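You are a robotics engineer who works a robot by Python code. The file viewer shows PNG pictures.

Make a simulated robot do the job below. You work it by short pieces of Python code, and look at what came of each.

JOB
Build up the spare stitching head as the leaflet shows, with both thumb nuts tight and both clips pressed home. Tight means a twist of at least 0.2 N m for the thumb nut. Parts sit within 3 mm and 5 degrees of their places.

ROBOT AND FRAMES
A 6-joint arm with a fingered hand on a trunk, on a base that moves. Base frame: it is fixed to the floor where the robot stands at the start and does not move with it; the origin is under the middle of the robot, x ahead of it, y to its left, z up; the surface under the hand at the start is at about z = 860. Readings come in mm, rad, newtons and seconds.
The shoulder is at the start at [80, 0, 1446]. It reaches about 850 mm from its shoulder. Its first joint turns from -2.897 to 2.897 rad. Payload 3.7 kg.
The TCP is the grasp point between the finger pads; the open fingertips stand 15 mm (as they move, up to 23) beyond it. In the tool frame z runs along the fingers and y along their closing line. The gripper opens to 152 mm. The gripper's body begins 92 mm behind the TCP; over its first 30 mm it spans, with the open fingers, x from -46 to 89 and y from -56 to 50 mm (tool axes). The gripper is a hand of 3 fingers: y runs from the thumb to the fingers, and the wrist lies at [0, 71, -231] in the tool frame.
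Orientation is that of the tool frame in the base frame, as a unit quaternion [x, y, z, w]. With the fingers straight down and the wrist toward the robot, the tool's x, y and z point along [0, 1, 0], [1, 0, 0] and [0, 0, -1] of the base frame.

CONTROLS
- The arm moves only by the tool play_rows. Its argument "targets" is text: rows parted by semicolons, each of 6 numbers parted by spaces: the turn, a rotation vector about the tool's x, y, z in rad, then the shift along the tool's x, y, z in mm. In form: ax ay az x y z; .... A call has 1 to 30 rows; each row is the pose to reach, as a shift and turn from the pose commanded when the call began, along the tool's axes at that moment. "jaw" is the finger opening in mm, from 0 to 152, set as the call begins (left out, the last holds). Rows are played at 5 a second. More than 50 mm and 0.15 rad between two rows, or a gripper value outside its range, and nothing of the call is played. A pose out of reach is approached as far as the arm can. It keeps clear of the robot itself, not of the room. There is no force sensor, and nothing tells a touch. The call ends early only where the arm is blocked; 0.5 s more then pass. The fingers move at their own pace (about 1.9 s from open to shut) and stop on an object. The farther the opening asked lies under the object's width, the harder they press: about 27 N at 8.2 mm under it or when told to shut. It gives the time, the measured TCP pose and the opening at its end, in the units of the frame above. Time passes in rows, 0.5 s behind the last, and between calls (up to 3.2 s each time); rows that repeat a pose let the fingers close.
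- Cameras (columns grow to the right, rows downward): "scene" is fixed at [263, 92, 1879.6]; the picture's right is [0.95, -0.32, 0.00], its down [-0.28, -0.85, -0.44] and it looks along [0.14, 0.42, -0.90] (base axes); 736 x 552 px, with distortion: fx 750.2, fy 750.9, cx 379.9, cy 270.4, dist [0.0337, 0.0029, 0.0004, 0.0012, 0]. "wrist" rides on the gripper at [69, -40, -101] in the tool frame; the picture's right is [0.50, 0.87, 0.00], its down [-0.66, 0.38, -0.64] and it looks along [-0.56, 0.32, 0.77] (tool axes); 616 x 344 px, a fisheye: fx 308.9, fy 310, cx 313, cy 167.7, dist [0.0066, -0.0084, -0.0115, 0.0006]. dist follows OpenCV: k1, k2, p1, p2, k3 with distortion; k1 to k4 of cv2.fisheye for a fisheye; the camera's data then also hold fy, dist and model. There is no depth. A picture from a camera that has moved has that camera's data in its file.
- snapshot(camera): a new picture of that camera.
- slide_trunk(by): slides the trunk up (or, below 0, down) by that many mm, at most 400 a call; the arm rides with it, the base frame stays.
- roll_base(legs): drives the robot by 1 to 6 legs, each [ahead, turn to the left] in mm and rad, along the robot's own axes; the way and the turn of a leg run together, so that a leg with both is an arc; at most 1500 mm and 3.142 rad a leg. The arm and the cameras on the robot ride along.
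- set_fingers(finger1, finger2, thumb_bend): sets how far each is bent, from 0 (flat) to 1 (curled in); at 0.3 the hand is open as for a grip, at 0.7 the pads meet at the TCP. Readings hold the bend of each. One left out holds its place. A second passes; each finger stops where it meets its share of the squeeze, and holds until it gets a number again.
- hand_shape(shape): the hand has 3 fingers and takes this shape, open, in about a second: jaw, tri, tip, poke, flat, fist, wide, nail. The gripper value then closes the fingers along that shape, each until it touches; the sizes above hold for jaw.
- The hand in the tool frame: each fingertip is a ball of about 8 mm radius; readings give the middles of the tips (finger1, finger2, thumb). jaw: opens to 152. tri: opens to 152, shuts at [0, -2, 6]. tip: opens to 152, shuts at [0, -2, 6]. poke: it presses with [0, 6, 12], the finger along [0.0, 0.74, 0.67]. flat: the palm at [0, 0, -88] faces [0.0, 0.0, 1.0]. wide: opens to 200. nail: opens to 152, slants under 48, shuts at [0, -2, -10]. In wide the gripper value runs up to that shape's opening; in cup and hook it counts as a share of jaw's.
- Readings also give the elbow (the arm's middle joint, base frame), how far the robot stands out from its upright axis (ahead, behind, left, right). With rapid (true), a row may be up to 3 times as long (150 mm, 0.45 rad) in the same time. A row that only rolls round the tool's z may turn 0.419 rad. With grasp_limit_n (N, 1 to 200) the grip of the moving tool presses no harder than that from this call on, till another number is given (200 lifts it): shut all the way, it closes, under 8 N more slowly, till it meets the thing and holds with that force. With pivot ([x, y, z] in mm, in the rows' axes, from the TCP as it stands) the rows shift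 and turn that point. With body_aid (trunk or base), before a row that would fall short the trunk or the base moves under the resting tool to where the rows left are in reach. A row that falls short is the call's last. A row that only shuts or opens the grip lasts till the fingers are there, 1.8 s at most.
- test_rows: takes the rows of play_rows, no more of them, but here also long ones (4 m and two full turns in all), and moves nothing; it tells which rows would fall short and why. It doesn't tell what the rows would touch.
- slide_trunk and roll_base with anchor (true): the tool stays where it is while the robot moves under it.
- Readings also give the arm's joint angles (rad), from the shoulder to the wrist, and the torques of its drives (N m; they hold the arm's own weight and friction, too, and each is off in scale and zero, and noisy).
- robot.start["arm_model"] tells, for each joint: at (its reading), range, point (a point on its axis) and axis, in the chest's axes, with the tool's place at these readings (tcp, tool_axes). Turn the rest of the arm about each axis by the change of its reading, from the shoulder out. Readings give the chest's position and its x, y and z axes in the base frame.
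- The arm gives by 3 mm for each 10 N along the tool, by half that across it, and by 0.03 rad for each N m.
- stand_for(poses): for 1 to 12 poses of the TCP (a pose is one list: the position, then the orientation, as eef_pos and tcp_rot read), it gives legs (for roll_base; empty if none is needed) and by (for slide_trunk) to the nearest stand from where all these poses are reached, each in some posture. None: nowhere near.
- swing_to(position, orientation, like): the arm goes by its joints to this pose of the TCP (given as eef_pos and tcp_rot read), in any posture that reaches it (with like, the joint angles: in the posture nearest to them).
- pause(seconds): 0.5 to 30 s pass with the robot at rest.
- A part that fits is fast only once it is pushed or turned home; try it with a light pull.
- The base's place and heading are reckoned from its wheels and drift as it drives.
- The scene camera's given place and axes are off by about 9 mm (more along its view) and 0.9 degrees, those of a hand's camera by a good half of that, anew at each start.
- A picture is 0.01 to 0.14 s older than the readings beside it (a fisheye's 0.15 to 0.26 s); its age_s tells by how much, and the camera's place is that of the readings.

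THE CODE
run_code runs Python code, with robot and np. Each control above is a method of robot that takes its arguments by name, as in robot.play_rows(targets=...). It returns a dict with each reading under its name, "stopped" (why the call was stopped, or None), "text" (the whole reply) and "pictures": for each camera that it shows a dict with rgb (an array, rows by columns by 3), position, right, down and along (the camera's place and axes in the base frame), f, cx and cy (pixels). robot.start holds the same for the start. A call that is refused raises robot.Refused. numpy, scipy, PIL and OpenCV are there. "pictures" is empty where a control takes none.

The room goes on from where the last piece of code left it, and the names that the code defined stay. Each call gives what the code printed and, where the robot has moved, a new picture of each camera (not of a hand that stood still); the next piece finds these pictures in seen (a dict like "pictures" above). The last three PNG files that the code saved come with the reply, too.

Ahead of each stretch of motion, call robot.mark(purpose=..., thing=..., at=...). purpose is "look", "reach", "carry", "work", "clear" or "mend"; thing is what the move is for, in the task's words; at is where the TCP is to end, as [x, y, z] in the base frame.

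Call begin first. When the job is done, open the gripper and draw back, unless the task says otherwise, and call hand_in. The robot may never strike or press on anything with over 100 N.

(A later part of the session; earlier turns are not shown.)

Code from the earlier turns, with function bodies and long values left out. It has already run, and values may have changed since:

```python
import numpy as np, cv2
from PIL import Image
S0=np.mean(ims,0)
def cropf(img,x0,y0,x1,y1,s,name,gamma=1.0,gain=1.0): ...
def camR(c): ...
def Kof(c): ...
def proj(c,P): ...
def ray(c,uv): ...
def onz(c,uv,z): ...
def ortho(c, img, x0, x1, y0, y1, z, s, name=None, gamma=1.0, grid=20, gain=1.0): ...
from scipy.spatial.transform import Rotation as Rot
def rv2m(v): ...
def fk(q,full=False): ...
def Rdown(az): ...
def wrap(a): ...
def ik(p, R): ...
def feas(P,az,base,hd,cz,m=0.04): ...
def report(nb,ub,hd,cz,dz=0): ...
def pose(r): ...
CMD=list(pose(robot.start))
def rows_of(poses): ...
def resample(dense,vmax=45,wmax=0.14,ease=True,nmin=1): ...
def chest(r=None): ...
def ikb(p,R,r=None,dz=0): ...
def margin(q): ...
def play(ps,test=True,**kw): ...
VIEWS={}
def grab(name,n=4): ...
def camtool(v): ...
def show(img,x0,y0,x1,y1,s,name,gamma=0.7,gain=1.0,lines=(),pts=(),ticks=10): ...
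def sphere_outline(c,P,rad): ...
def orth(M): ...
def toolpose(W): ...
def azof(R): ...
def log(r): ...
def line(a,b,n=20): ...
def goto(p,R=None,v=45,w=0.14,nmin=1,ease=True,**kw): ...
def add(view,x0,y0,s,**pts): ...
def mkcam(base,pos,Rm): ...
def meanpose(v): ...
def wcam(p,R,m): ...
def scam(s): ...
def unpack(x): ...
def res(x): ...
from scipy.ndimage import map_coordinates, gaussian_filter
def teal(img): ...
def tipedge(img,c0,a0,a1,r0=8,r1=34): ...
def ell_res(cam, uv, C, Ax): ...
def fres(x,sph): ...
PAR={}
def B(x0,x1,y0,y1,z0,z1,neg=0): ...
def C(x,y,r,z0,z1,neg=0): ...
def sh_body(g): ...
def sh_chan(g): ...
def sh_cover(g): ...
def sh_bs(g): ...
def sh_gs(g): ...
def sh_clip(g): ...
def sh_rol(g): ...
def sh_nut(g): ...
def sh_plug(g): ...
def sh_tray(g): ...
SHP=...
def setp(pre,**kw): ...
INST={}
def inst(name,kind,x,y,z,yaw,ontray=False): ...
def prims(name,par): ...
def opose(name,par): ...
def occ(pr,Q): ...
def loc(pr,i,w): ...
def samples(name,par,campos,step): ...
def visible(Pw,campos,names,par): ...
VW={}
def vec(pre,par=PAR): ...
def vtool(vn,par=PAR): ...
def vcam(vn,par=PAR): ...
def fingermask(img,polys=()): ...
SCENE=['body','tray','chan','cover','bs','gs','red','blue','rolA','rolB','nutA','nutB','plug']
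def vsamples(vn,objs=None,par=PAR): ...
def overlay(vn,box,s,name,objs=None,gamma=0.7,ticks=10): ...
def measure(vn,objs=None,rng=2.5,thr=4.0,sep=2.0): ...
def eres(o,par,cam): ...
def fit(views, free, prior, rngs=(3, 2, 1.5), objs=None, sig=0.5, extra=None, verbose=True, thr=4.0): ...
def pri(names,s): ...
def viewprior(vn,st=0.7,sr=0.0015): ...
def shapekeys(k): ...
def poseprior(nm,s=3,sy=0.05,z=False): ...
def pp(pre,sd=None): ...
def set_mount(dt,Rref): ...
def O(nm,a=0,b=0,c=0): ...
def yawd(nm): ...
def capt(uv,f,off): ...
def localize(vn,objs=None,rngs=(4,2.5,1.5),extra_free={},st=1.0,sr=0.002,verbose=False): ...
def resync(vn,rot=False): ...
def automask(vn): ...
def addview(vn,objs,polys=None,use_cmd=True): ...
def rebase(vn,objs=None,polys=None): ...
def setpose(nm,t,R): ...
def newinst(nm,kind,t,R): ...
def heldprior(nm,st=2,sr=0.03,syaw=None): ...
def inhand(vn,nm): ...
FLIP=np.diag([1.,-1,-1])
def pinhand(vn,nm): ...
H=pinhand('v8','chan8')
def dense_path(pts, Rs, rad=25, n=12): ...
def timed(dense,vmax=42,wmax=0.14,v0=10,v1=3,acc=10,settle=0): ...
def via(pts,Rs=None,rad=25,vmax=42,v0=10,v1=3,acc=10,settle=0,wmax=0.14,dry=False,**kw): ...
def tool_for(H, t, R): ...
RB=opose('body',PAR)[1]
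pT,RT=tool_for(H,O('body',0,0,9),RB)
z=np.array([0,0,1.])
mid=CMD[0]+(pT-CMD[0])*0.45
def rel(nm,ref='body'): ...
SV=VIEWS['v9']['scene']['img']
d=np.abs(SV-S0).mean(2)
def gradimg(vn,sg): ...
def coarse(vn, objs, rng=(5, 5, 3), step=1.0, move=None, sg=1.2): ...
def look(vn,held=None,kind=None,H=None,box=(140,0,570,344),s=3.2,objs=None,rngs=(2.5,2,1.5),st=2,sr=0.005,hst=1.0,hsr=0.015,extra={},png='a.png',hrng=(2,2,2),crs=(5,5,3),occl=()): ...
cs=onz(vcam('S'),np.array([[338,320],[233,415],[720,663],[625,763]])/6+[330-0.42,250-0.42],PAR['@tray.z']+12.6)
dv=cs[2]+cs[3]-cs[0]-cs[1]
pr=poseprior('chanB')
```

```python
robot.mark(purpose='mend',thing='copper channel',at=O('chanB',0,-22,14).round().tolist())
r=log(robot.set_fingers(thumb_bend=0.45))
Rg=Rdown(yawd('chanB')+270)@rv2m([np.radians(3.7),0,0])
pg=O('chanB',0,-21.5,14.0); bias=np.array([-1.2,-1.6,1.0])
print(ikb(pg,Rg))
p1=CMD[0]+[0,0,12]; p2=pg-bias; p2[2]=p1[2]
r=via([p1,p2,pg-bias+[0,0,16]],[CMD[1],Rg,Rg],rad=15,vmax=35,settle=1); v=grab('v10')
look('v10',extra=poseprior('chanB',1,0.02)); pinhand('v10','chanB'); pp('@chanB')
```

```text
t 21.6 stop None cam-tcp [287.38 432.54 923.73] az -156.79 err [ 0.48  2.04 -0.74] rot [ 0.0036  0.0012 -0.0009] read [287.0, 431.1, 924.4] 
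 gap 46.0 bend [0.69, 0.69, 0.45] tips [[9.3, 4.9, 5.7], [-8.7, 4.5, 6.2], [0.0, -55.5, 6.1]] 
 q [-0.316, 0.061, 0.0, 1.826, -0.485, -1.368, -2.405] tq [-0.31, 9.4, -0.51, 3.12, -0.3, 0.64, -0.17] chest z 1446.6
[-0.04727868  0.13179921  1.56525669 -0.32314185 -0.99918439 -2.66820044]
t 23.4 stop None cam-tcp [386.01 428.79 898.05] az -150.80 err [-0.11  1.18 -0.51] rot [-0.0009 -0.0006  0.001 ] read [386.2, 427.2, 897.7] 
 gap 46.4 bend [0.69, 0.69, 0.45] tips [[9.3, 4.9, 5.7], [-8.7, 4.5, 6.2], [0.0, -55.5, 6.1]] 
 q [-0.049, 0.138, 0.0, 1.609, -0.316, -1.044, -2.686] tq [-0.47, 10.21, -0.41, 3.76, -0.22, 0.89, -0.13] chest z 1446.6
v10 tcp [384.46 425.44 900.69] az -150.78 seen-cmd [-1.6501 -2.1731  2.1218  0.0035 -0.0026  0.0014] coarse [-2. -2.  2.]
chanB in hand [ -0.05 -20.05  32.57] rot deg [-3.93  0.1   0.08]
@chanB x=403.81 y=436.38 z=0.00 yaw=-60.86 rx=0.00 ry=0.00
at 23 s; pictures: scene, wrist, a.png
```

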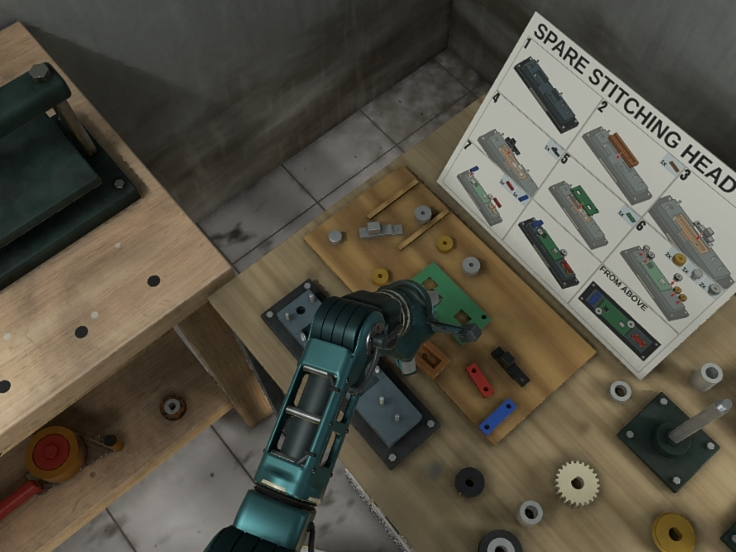

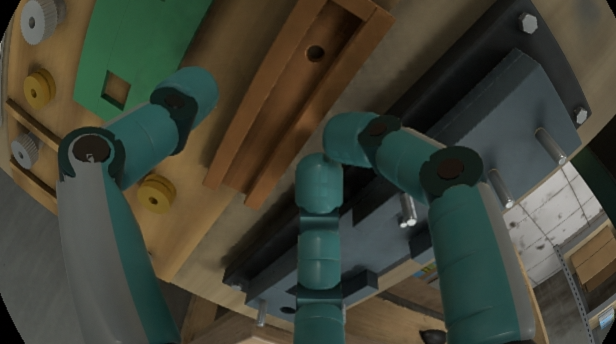

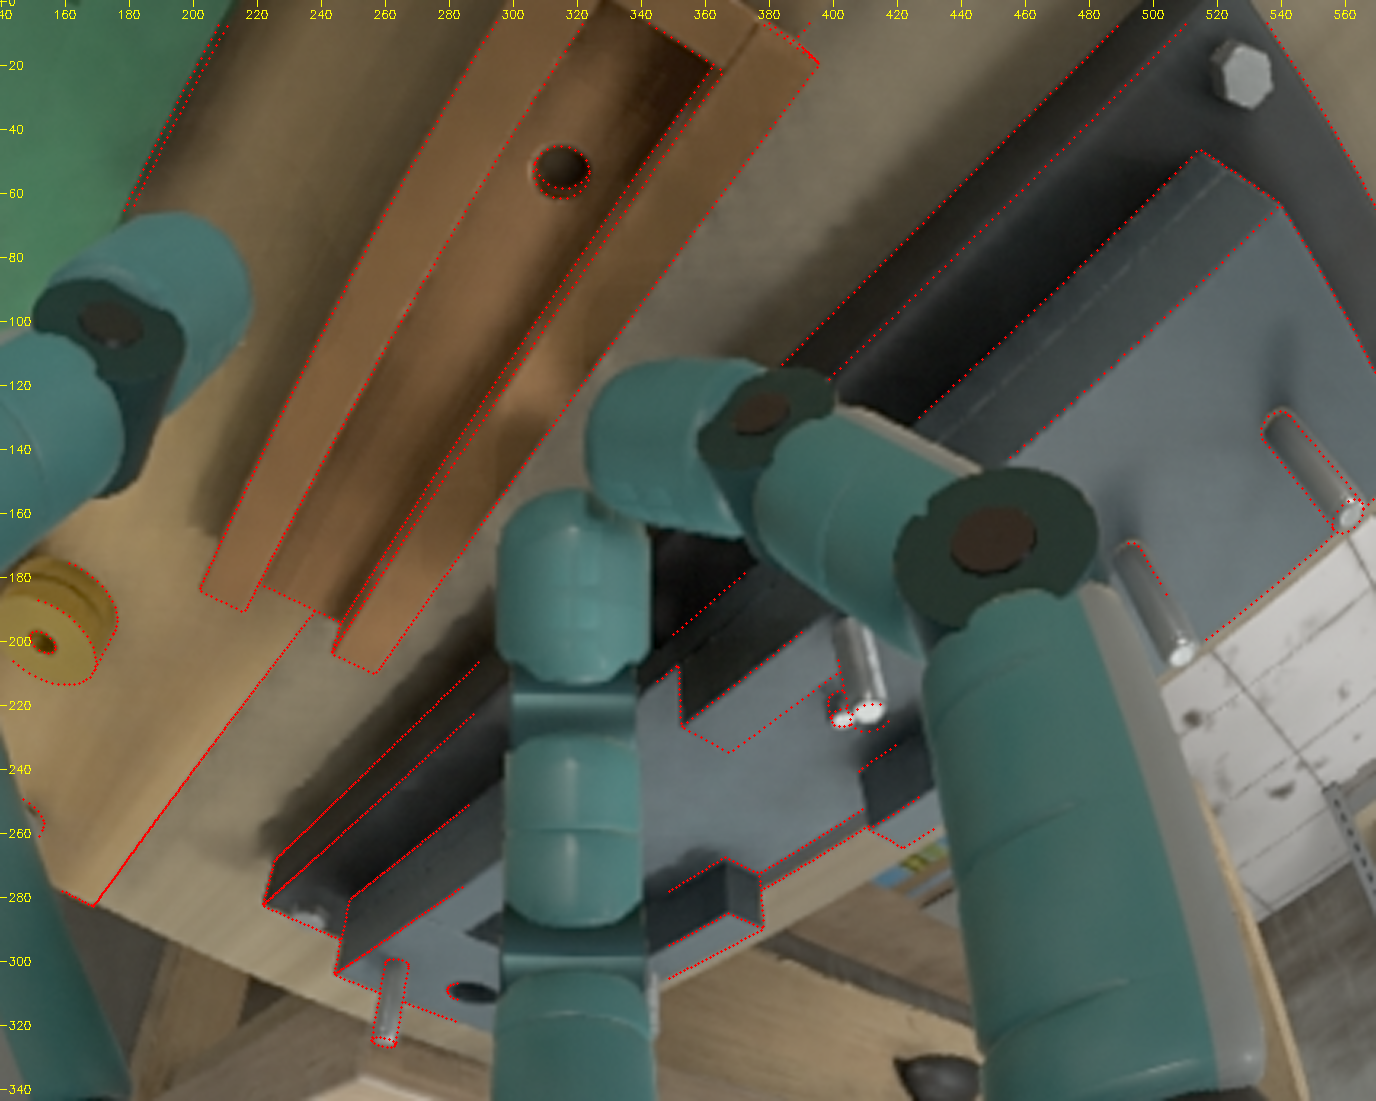

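```python
addview('v4',[o for o in SCENE if o!='chanB']+['chan'])
for k,x in zip('abcdef',vec('#v3')): PAR['#v4.'+k]=x
pr=viewprior('v4',3,0.005); fit(['v4'],list(pr),pr,verbose=False); print('v3',vec('#v3').round(4),'v4',vec('#v4').round(4))
def globalfit(GV,vp,extraS=('S',),objs=None,freeM='def',fix=(),rngs=(2,1.5,1.5),held=(),ss=1.0):
    PR={}
    for k in SHP: PR.update(pri(shapekeys(k),ss))
    for k in FIXED+list(fix): PR.pop(k,None)
    used=set(o for g in list(GV)+list(extraS) for o in VW[g]['objs'])
    for nm in used:
        if nm in held: PR.update(heldprior(nm))
        elif INST[nm][1] or nm in('body','tray'): PR.update(poseprior(nm,5,z=nm in('body','tray')))
        else: PR.update(heldprior(nm,3,0.002,0.03))
    PR.update({'S.'+k:(0,12 if k in 'abc' else 0.02) for k in 'abcdef'}); PR.update({'M.'+k:((0,0.01) if k in 'def' else (PAR['M.'+k],2)) for k in freeM})
    for k in GV: PR.update(viewprior(k,*vp.get(k,(0.5,0.002))))
    sd=fit(list(extraS)+list(GV),list(PR),PR,rngs=rngs)
    print('M',vec('M').round(4))
    for k in GV: print(k,VW[k]['p'].round(),vec('#'+k).round(4))
    return sd
FIXED=['body.sa','body.sb','body.sr','body.sh','body.pr','body.lh','body.rh','body.gr','body.lb','gs.hr','gs.ph']
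GV=['v1','v2','v3','v4','v5','v6','v8','v9','v10']
VP={'v1':(2,0.003),'v2':(3,0.003),'v3':(3,0.003),'v5':(1.5,0.003),'v6':(1,0.003),'v8':(2,0.004),'v9':(0.7,0.003)}
sd=globalfit(GV,VP,('S','S9'),held=['chan8'])
for k in ['body','chan','cover']: pp(k)
pp('@body');pp('@tray');pinhand('v8','chan8');pinhand('v6','chan');pinhand('v10','chanB')
```

```text
v3 [0.1364 0.6356 0.4308 0.0009 0.0016 0.0014] v4 [-0.4853  0.5874  0.7686  0.0018 -0.0027  0.0014]
rng 2 n 28638 med 0.187
rng 1.5 n 28426 med 0.18
rng 1.5 n 28404 med 0.181
M [-2.1    -3.6     1.5     0.0014 -0.0045  0.0061]
v1 [ 361.  402. 1011.] [ 1.5094  2.546  -1.4981 -0.0023  0.0008  0.0004]
v2 [449. 399. 976.] [ 0.2879  0.8698 -0.6201 -0.0014  0.0022  0.0022]
v3 [584. 396. 946.] [ 0.9833  0.2407 -0.9302 -0.0008  0.0024  0.001 ]
v4 [584. 396. 946.] [ 0.351   0.2087 -0.614   0.     -0.0019  0.0009]
v5 [555. 391. 910.] [ 0.7749 -0.3533 -0.8302 -0.0016 -0.0005 -0.0034]
v6 [558. 392. 885.] [ 0.5497 -0.5965 -0.5889 -0.0013  0.0003 -0.0059]
v8 [558. 392. 921.] [ 0.6899 -0.4448 -3.8948 -0.0013  0.0003  0.0037]
v9 [287. 431. 924.] [-1.1402 -0.0047  1.2418  0.005   0.002  -0.0012]
v10 [386. 428. 899.] [-0.5154 -0.4882  0.7366  0.0018 -0.002   0.0011]
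body aL=-105.33 aR=136.37 hw=29.01 h=22.30 pl=63.01 pw=18.37 pd=14.03 nh=18.88 ha=-87.26 hr=6.17 lb=21.10 pr=2.70 lh=20.50 sa=50.90 sb=23.60 sr=2.80 sh=17.50 r1=87.62 r2=118.10 rh=21.00 ga=30.55 gr=2.50 gh=-9.69 bL=-127.85 bR=158.03 bw=44.70 bh=15.07
chan l=62.10 w=17.57 h=12.59 gl=54.53 gw=8.64 f=4.50 ha=30.22 hr=3.76
cover l=61.24 w=29.16 h=4.54 a0=-46.82 a1=-27.90 b0=20.67 b1=41.79 ww=8.69 ha=50.91 hb=23.77 hr=3.47
@body x=305.64 y=440.91 z=896.51 yaw=-66.97 rx=0.00 ry=0.00
@tray x=479.01 y=495.96 z=868.09 yaw=-66.95 rx=0.00 ry=0.00
chan8 in hand [ -0.48 -19.03  18.13] rot deg [-0.3  -0.88  0.22]
chan in hand [ -0.7  -23.2   16.66] rot deg [ 0.04 -0.06  0.2 ]
chanB in hand [ -0.52 -20.76  32.68] rot deg [-3.85  0.05  0.63]
at 23 s; pictures: none, as the robot has not moved
```

```python
set_mount([-1.55,-2.65,1.5],Rdown(203))
def cmd_for(vn,p,R=None):
    # commanded pose that should give the seen pose p,R, from the offsets seen in view vn
    d=vec('#'+vn); 
    return (np.array(p)-d[:3]) if R is None else (np.array(p)-d[:3],rv2m(-d[3:])@R)
look('v10',extra=poseprior('chanB',1,0.02),png=None); pinhand('v10','chanB')
Rg=Rdown(yawd('chanB')+270)@rv2m([np.radians(3.7),0,0])
pc,Rc_=cmd_for('v10',O('chanB',0,-21.3,14.0),Rg)
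r=via([pc],[Rc_],v0=8,v1=3,grasp_limit_n=18)
r=log(robot.set_fingers(thumb_bend=0.62)); v=grab('v11')
SCENE.remove('chanB')
H=look('v11','chan11','chan',(np.array([0,-17.3,15.3]),rv2m([np.radians(-3.7),0,0])@FLIP))
print(opose('chan11',PAR)[0][2]-PAR['@tray.z'])
```

```text
v10 tcp [385.51 427.2  899.37] az -150.79 seen-cmd [-0.6035 -0.4114  0.8076  0.0017 -0.0019  0.0011] coarse [-1.  0.  1.]
chanB in hand [  0.03 -19.82  32.69] rot deg [-3.84  0.05  0.65]
t 24.3 stop None cam-tcp [386.96 430.13 882.23] az -151.25 err [0.39 1.99 0.95] rot [-0.0047 -0.0006  0.0044] read [385.5, 428.4, 882.4] 
 gap 46.4 bend [0.69, 0.69, 0.45] tips [[9.3, 4.9, 5.7], [-8.7, 4.5, 6.2], [0.0, -55.5, 6.1]] 
 q [-0.054, 0.147, 0.0, 1.534, -0.34, -0.993, -2.649] tq [-0.01, 10.4, -0.51, 3.49, -0.22, 0.85, -0.14] chest z 1446.6
t 25.6 stop None cam-tcp [389.04 430.23 884.64] az -151.25 err [2.46 2.09 3.36] rot [ 0.0011 -0.011   0.0045] read [388.0, 429.5, 885.5] 
 gap 33.2 bend [0.68, 0.68, 0.56] tips [[8.8, 4.9, 8.5], [-9.0, 5.0, 7.1], [-0.4, -41.6, 8.6]] 
 q [-0.054, 0.145, 0.0, 1.543, -0.344, -0.991, -2.649] tq [-0.84, 7.18, -0.45, 0.84, 0.18, -0.17, -0.16] chest z 1446.7
v11 tcp [387.41 429.08 883.17] az -151.27 seen-cmd [ 0.83    0.9463  1.889   0.0025 -0.0113  0.0042] coarse [1. 2. 2.]
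chan11 in hand [  0.69 -18.26  15.79] rot deg [-2.78 -0.02  0.15]
0.6699112033395522
at 26 s; pictures: scene, wrist, a.png
```

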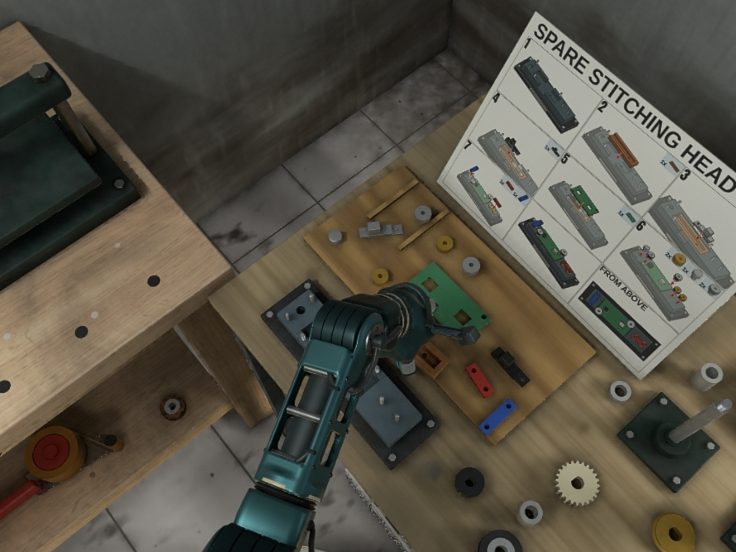

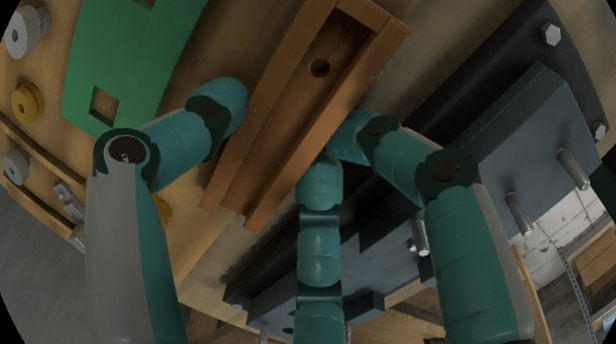

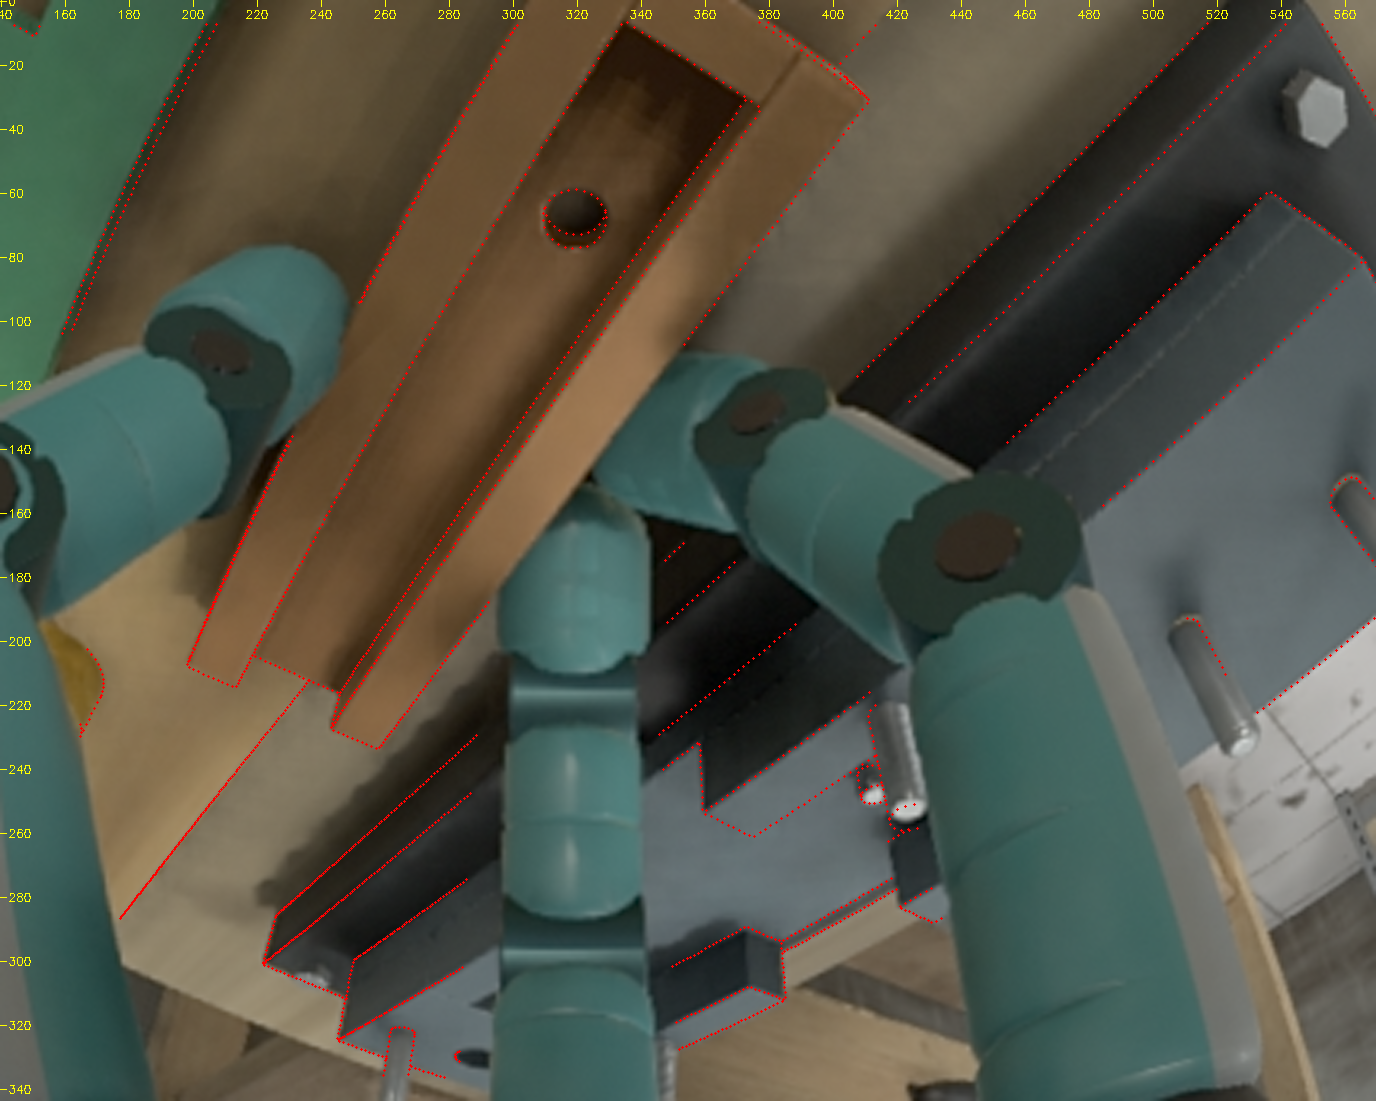

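```python
robot.mark(purpose='carry',thing='copper channel',at=O('body',0,-18,9).round().tolist())
Hn=(np.array([0.6,-18.2,16.4]),rv2m([np.radians(-3.4),0,0])@FLIP)
RB=opose('body',PAR)[1]
pT,RT=cmd_for('v9',*tool_for(Hn,O('body',0,0,8),RB))
p1=CMD[0].copy(); p1[2]=pT[2]+20
r=via([p1,pT+20*z,pT],[CMD[1],RT,RT],rad=14,vmax=30,acc=9,v0=8,settle=1); v=grab('v12')
H=look('v12','chan12','chan',Hn); rel('chan12')
```

```text
t 27.9 stop None cam-tcp [289.38 434.17 918.46] az -156.80 err [ 1.11  1.07 -0.1 ] rot [-0.0022  0.0005  0.0015] read [288.6, 433.7, 917.7] 
 gap 33.2 bend [0.69, 0.68, 0.57] tips [[9.3, 4.3, 6.0], [-9.0, 5.0, 7.1], [-0.2, -41.9, 10.8]] 
 q [-0.342, 0.037, 0.0, 1.812, -0.539, -1.309, -2.354] tq [-0.47, 9.88, -0.53, 4.39, -0.5, 0.97, -0.17] chest z 1445.7
v12 tcp [287.1  433.02 918.59] az -156.78 seen-cmd [-1.1648 -0.0835  0.0315 -0.0019 -0.0009  0.0019] coarse [-1.  0.  0.]
chan12 in hand [  1.24 -18.02  16.5 ] rot deg [-3.28  2.65 -0.05]
chan12 in body [ 0.76 -0.23  6.69] deg [ 0.13 -3.08  0.16]
at 28 s; pictures: scene, wrist, a.png
```

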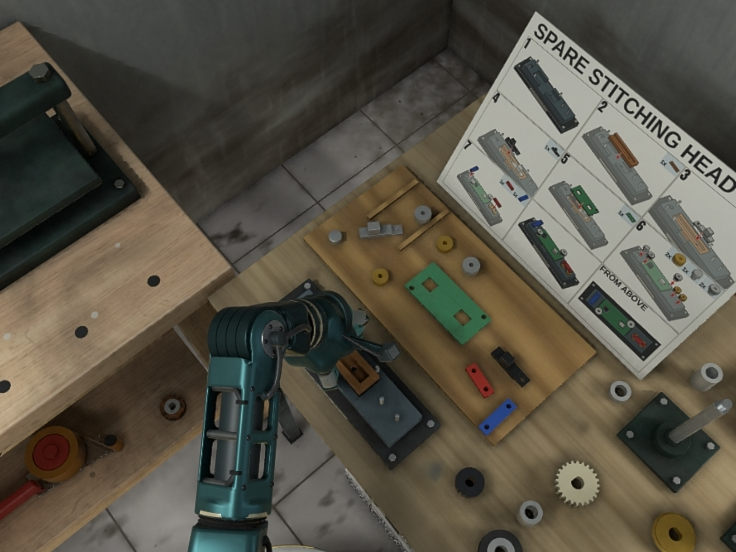

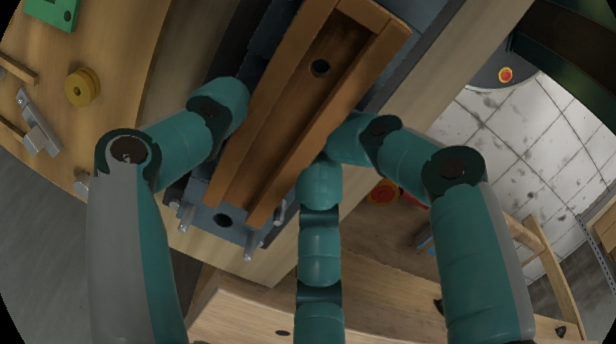

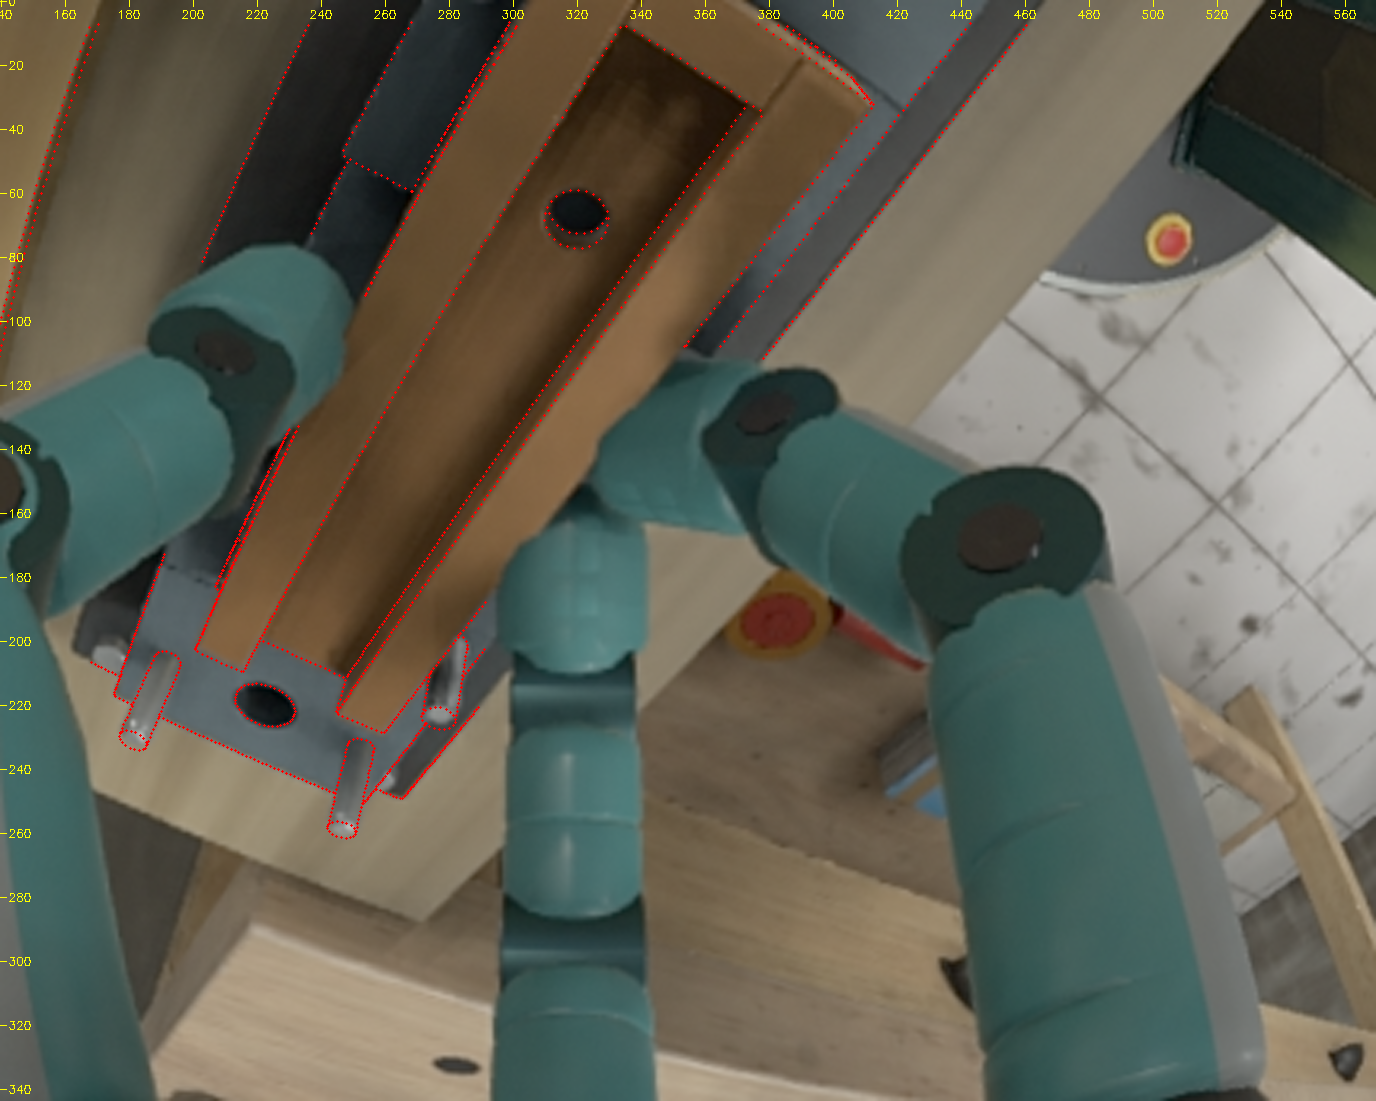

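```python
pa,Ra=cmd_for('v12',*tool_for(H,O('body',0,0,3.0),RB)); pb_,Rb_=cmd_for('v12',*tool_for(H,O('body',0,0,-7),RB))
ps=[((CMD[0]+pa)/2,line(tuple(CMD),(pa,Ra),3)[1][1]),(pa,Ra),(pa+(pb_-pa)*0.3,Ra),(pa+(pb_-pa)*0.7,Ra),(pb_,Ra),(pb_,Ra)]
r=play(ps); v=grab('v13')
H=look('v13','chan13','chan',H); rel('chan13')
```

```text
t 29.3 stop None cam-tcp [290.13 433.55 906.36] az -157.19 err [1.61 0.37 1.4 ] rot [-0.0021 -0.0046 -0.0011] read [289.3, 433.6, 905.5] 
 gap 33.0 bend [0.7, 0.68, 0.57] tips [[8.8, 4.6, 5.1], [-9.0, 5.0, 7.1], [-0.2, -41.9, 10.8]] 
 q [-0.314, 0.01, 0.0, 1.796, -0.506, -1.232, -2.323] tq [0.0, 8.62, -0.38, 3.26, -0.3, 0.96, -0.02] chest z 1445.7
v13 tcp [287.34 432.73 905.47] az -157.21 seen-cmd [-1.1802 -0.456   0.5089 -0.0018 -0.0034 -0.0015] coarse [-1. -1.  1.]
chan13 in hand [  1.87 -18.39  14.68] rot deg [-3.2   6.71  0.14]
chan13 in body [ 1.13  0.14 -4.66] deg [ 0.2  -4.1  -0.51]
at 29 s; pictures: scene, wrist, a.png
```

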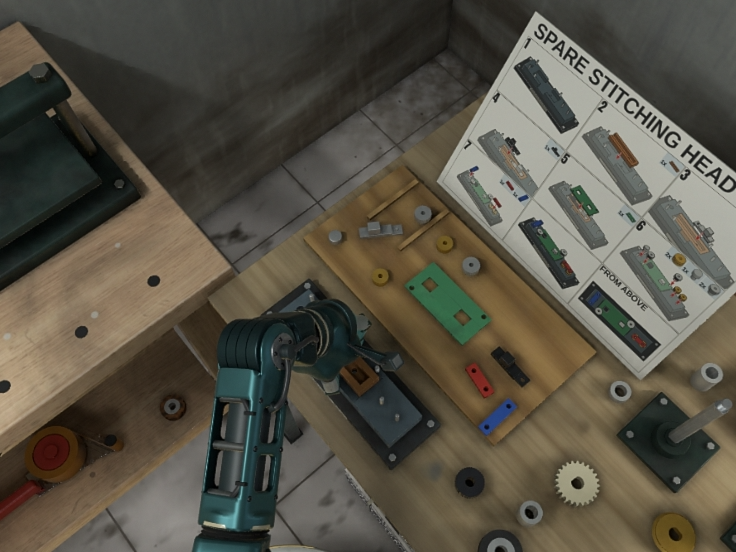

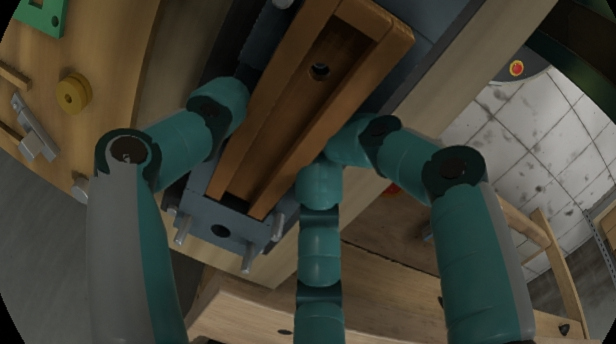

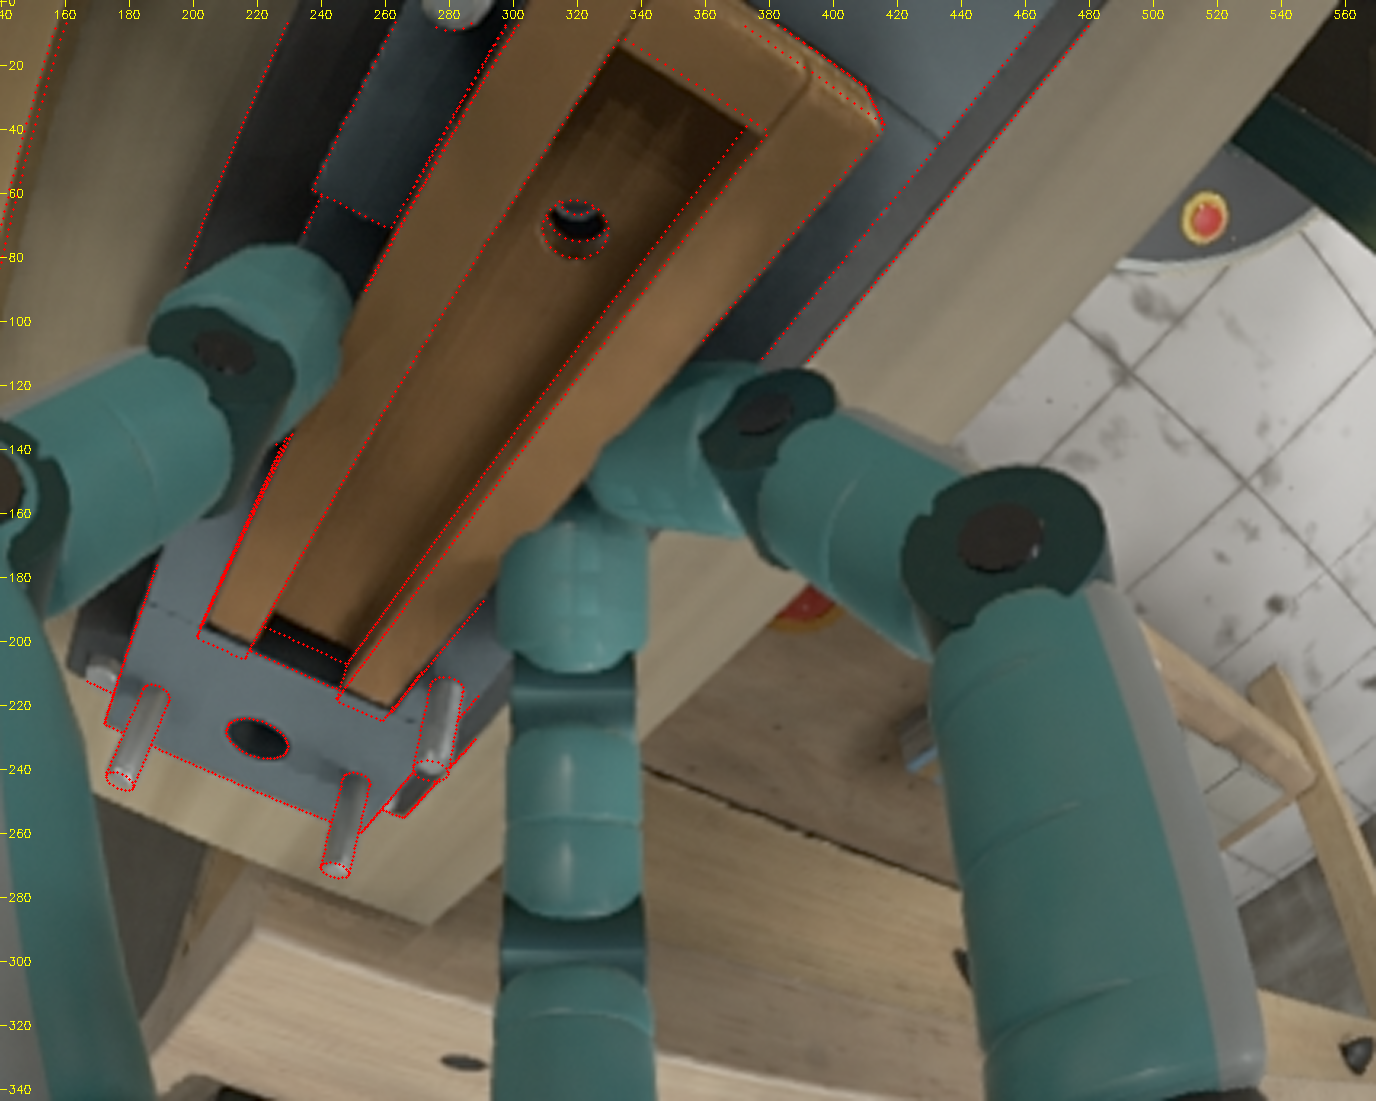

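```python
best=[]
for pit in (-5,-6.5,-8):
    setpose('chan13',O('body',1.5,0,62*np.sin(np.radians(pit))),RB@rv2m([0,np.radians(pit),0]))
    hp=heldprior('chan13',1.5,0.03); fit(['v13'],list(hp),hp,rngs=(4,3,2,1.5),objs=['chan13'],verbose=True); rel('chan13')
t,R=opose('chan13',PAR)
for a in (-62.1,62.1): print(RB.T@(t+R@[a,0,0]-O('body')),RB.T@(t+R@[a,0,12.6]-O('body')))
H=pinhand('v13','chan13')
overlay('v13',(160,0,460,280),4.5,'a.png',ticks=20)
```

```text
rng 4 n 838 med 0.392
rng 3 n 831 med 0.282
rng 2 n 834 med 0.262
rng 1.5 n 833 med 0.258
chan13 in body [ 1.26 -0.01 -5.93] deg [ 0.12 -6.5  -0.24]
rng 4 n 830 med 0.291
rng 3 n 833 med 0.257
rng 2 n 835 med 0.259
rng 1.5 n 834 med 0.257
chan13 in body [ 1.26 -0.01 -5.94] deg [ 0.1  -6.5  -0.24]
rng 4 n 761 med 0.289
rng 3 n 830 med 0.249
rng 2 n 830 med 0.253
rng 1.5 n 832 med 0.257
chan13 in body [ 1.25 -0.02 -5.96] deg [ 0.05 -6.49 -0.25]
[-60.45005357   0.24525161 -12.98805988] [-61.875166     0.23683859  -0.46891519]
[62.95185178 -0.29338289  1.05899069] [61.52673934 -0.3017959  13.57813538]
chan13 in hand [  2.05 -18.15  15.96] rot deg [-3.34  9.09 -0.19]
at 29 s; pictures: a.png
```

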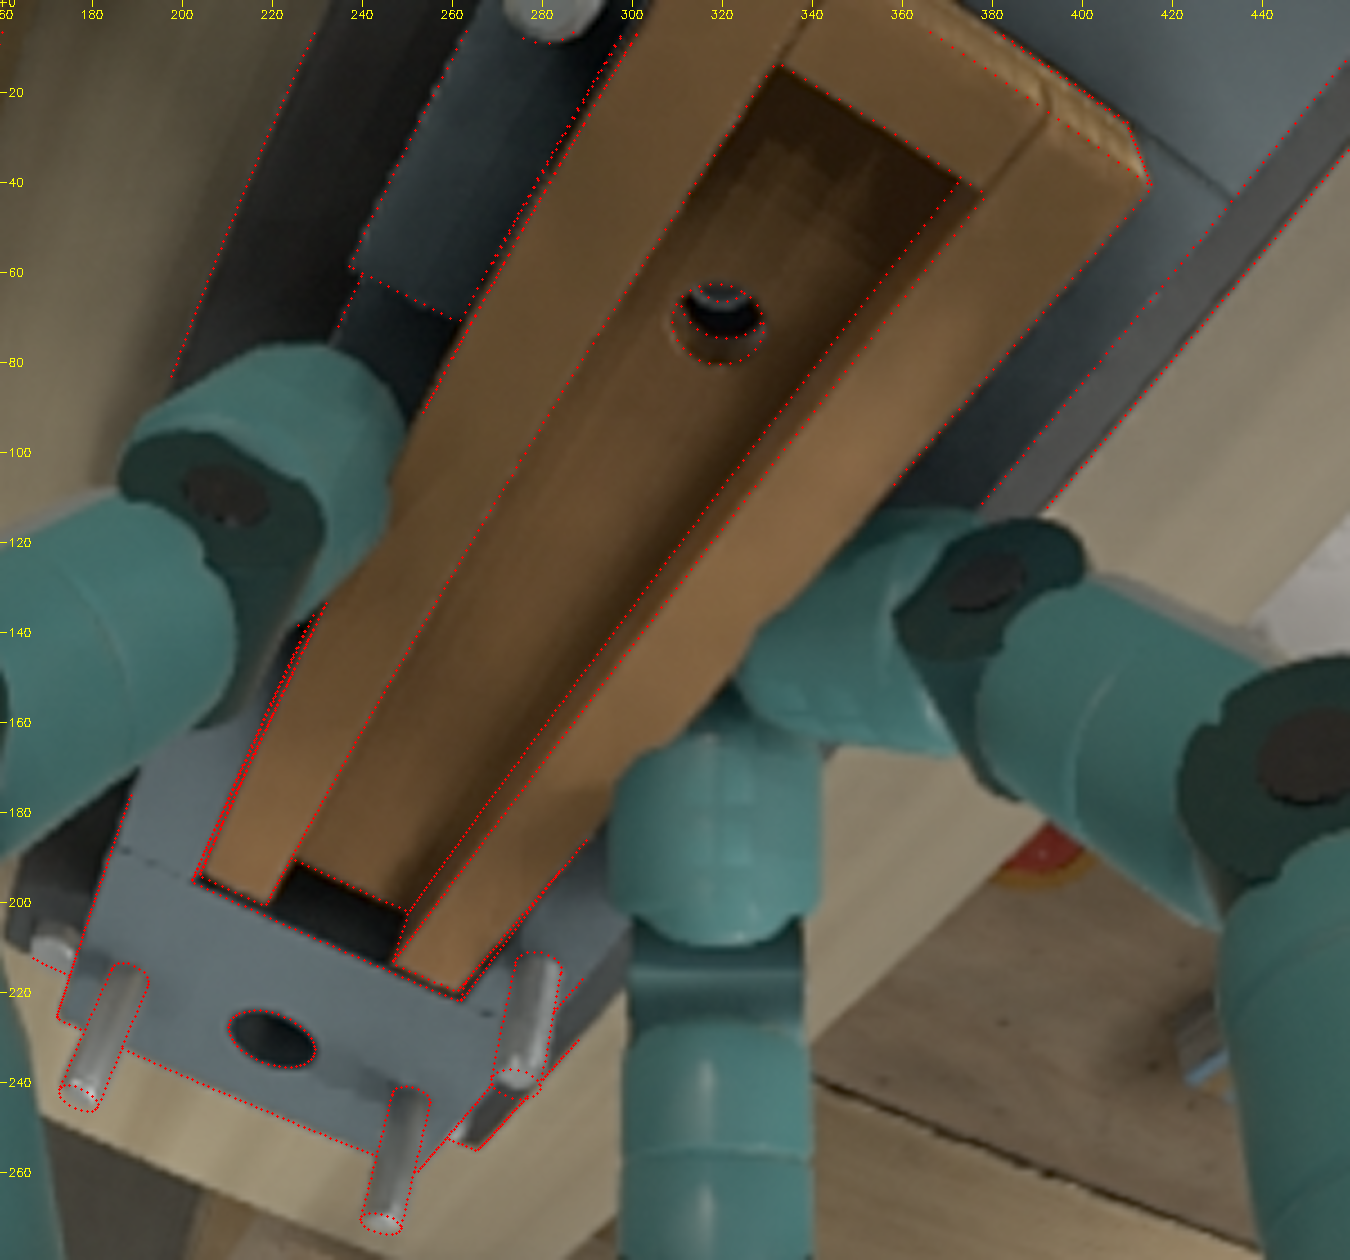

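```python
pa,Ra=cmd_for('v13',*tool_for(H,O('body',0.3,0,-5.9),RB@rv2m([0,np.radians(-6.5),0])))
pb_,Rb_=cmd_for('v13',*tool_for(H,O('body',0.1,0,-6.2),RB@rv2m([0,np.radians(-3),0])))
print(pa-CMD[0],pb_-CMD[0])
r=play([(pa,Ra),line((pa,Ra),(pb_,Rb_),3)[1],(pb_,Rb_),(pb_,Rb_)]); v=grab('v14')
H=look('v14','chan14','chan',H,rngs=(4,3,2,1.5),hsr=0.04,box=(160,0,460,280),s=4.5); rel('chan14')
```

```text
[-0.30843019  0.8160959   0.08639358] [-0.02864282  0.15793393 -0.15912059]
t 30.6 stop None cam-tcp [289.25 434.26 905.52] az -157.21 err [0.76 0.92 0.72] rot [-0.0069 -0.0059 -0.004 ] read [288.9, 433.7, 905.8] 
 gap 32.4 bend [0.69, 0.69, 0.57] tips [[8.1, 4.8, 6.8], [-10.5, 6.0, 5.7], [-0.2, -41.9, 10.8]] 
 q [-0.283, -0.016, 0.0, 1.822, -0.457, -1.189, -2.325] tq [-1.09, 8.03, -0.42, 2.45, -0.18, 0.58, -0.11] chest z 1445.7
v14 tcp [287.05 432.82 905.54] az -157.25 seen-cmd [-1.4367 -0.5219  0.7419 -0.0014 -0.005  -0.0046] coarse [-1. -1.  1.]
chan14 in hand [  1.45 -18.28  16.7 ] rot deg [-2.92  4.6  -0.16]
chan14 in body [-0.55 -0.07 -6.6 ] deg [ 0.53  1.48 -0.1 ]
at 31 s; pictures: scene, wrist, a.png
```

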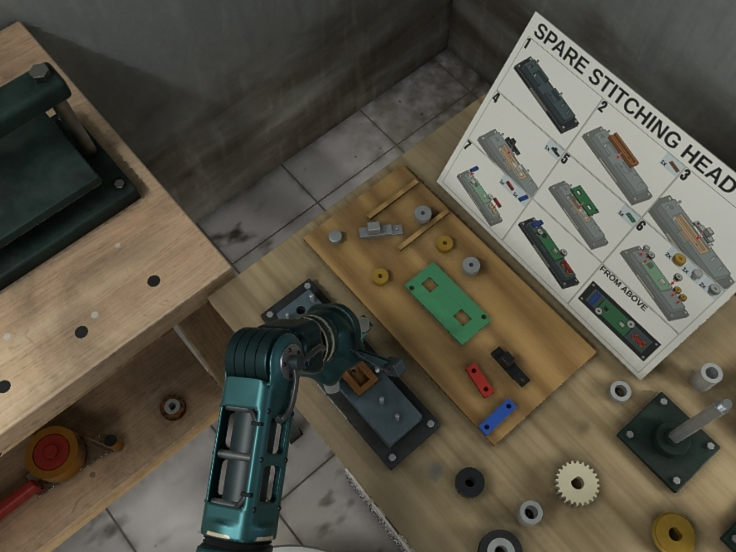

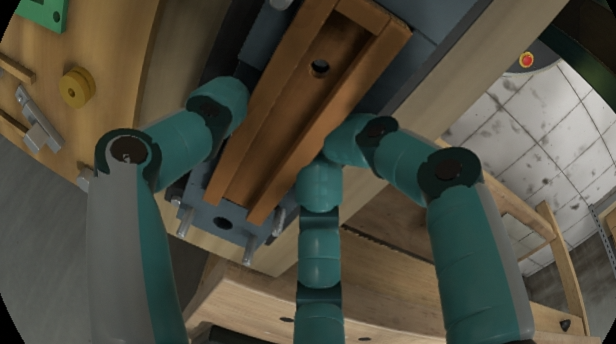

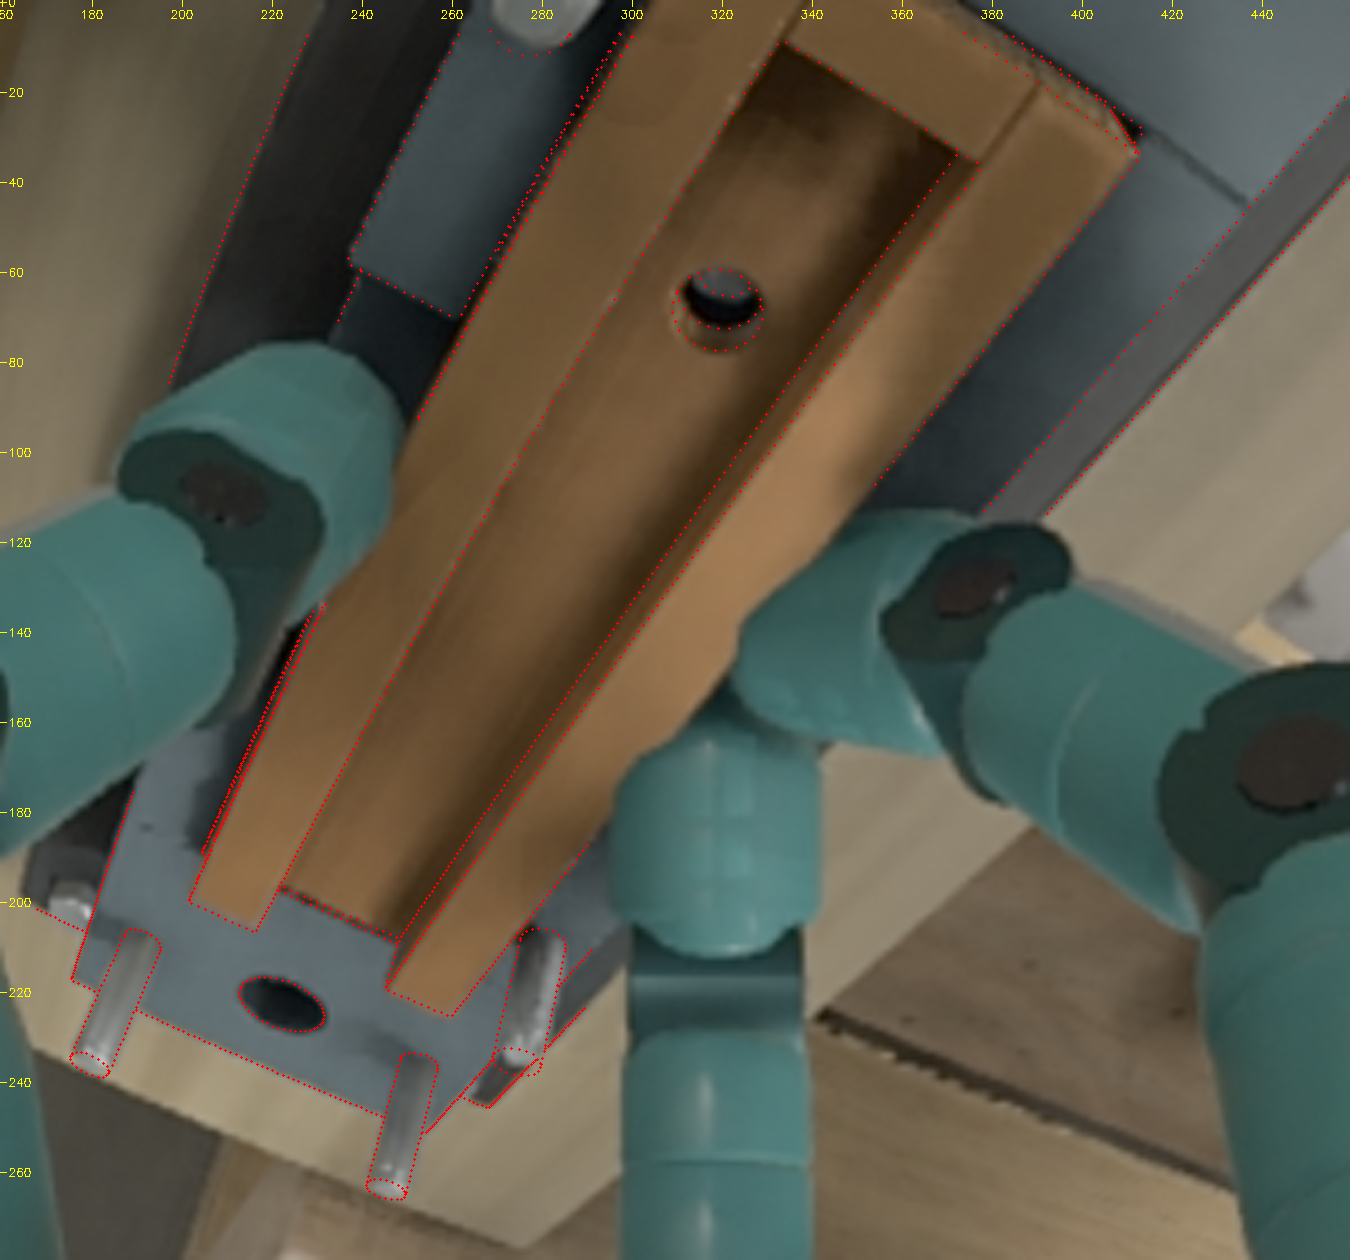

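```python
robot.mark(purpose='clear',thing='copper channel',at=(CMD[0]+[0,0,40]).round().tolist())
r=log(robot.set_fingers(thumb_bend=0.49)); v=grab('v15')
p14,R14=vtool('v14'); Hs=(R14.T@(O('body',0,0,-14)-p14),R14.T@RB)
H=look('v15','chan15','chan',Hs,rngs=(3,2,1.5),box=(160,0,460,280),s=4.5); rel('chan15')
```

```text
t 31.9 stop None cam-tcp [288.3  432.09 905.8 ] az -156.82 err [-0.19 -1.26  1.  ] rot [-0.0029 -0.0004  0.0031] read [288.6, 432.0, 906.8] 
 gap 44.9 bend [0.7, 0.68, 0.49] tips [[7.3, 4.1, 5.6], [-10.9, 6.1, 5.9], [-0.5, -55.9, 8.9]] 
 q [-0.276, -0.019, 0.0, 1.824, -0.445, -1.183, -2.337] tq [0.1, 7.42, -0.44, 2.78, -0.18, 1.01, -0.13] chest z 1445.7
v15 tcp [286.75 432.28 905.03] az -157.29 seen-cmd [-1.7383 -1.0656  0.2311 -0.0015 -0.0066 -0.0054] coarse [-1. -2.  1.]
chan15 in hand [  1.76 -18.5   23.56] rot deg [-2.91  5.74 -0.44]
chan15 in body [ -0.55   0.11 -13.91] deg [0.63 0.29 0.1 ]
at 32 s; pictures: scene, wrist, a.png
```

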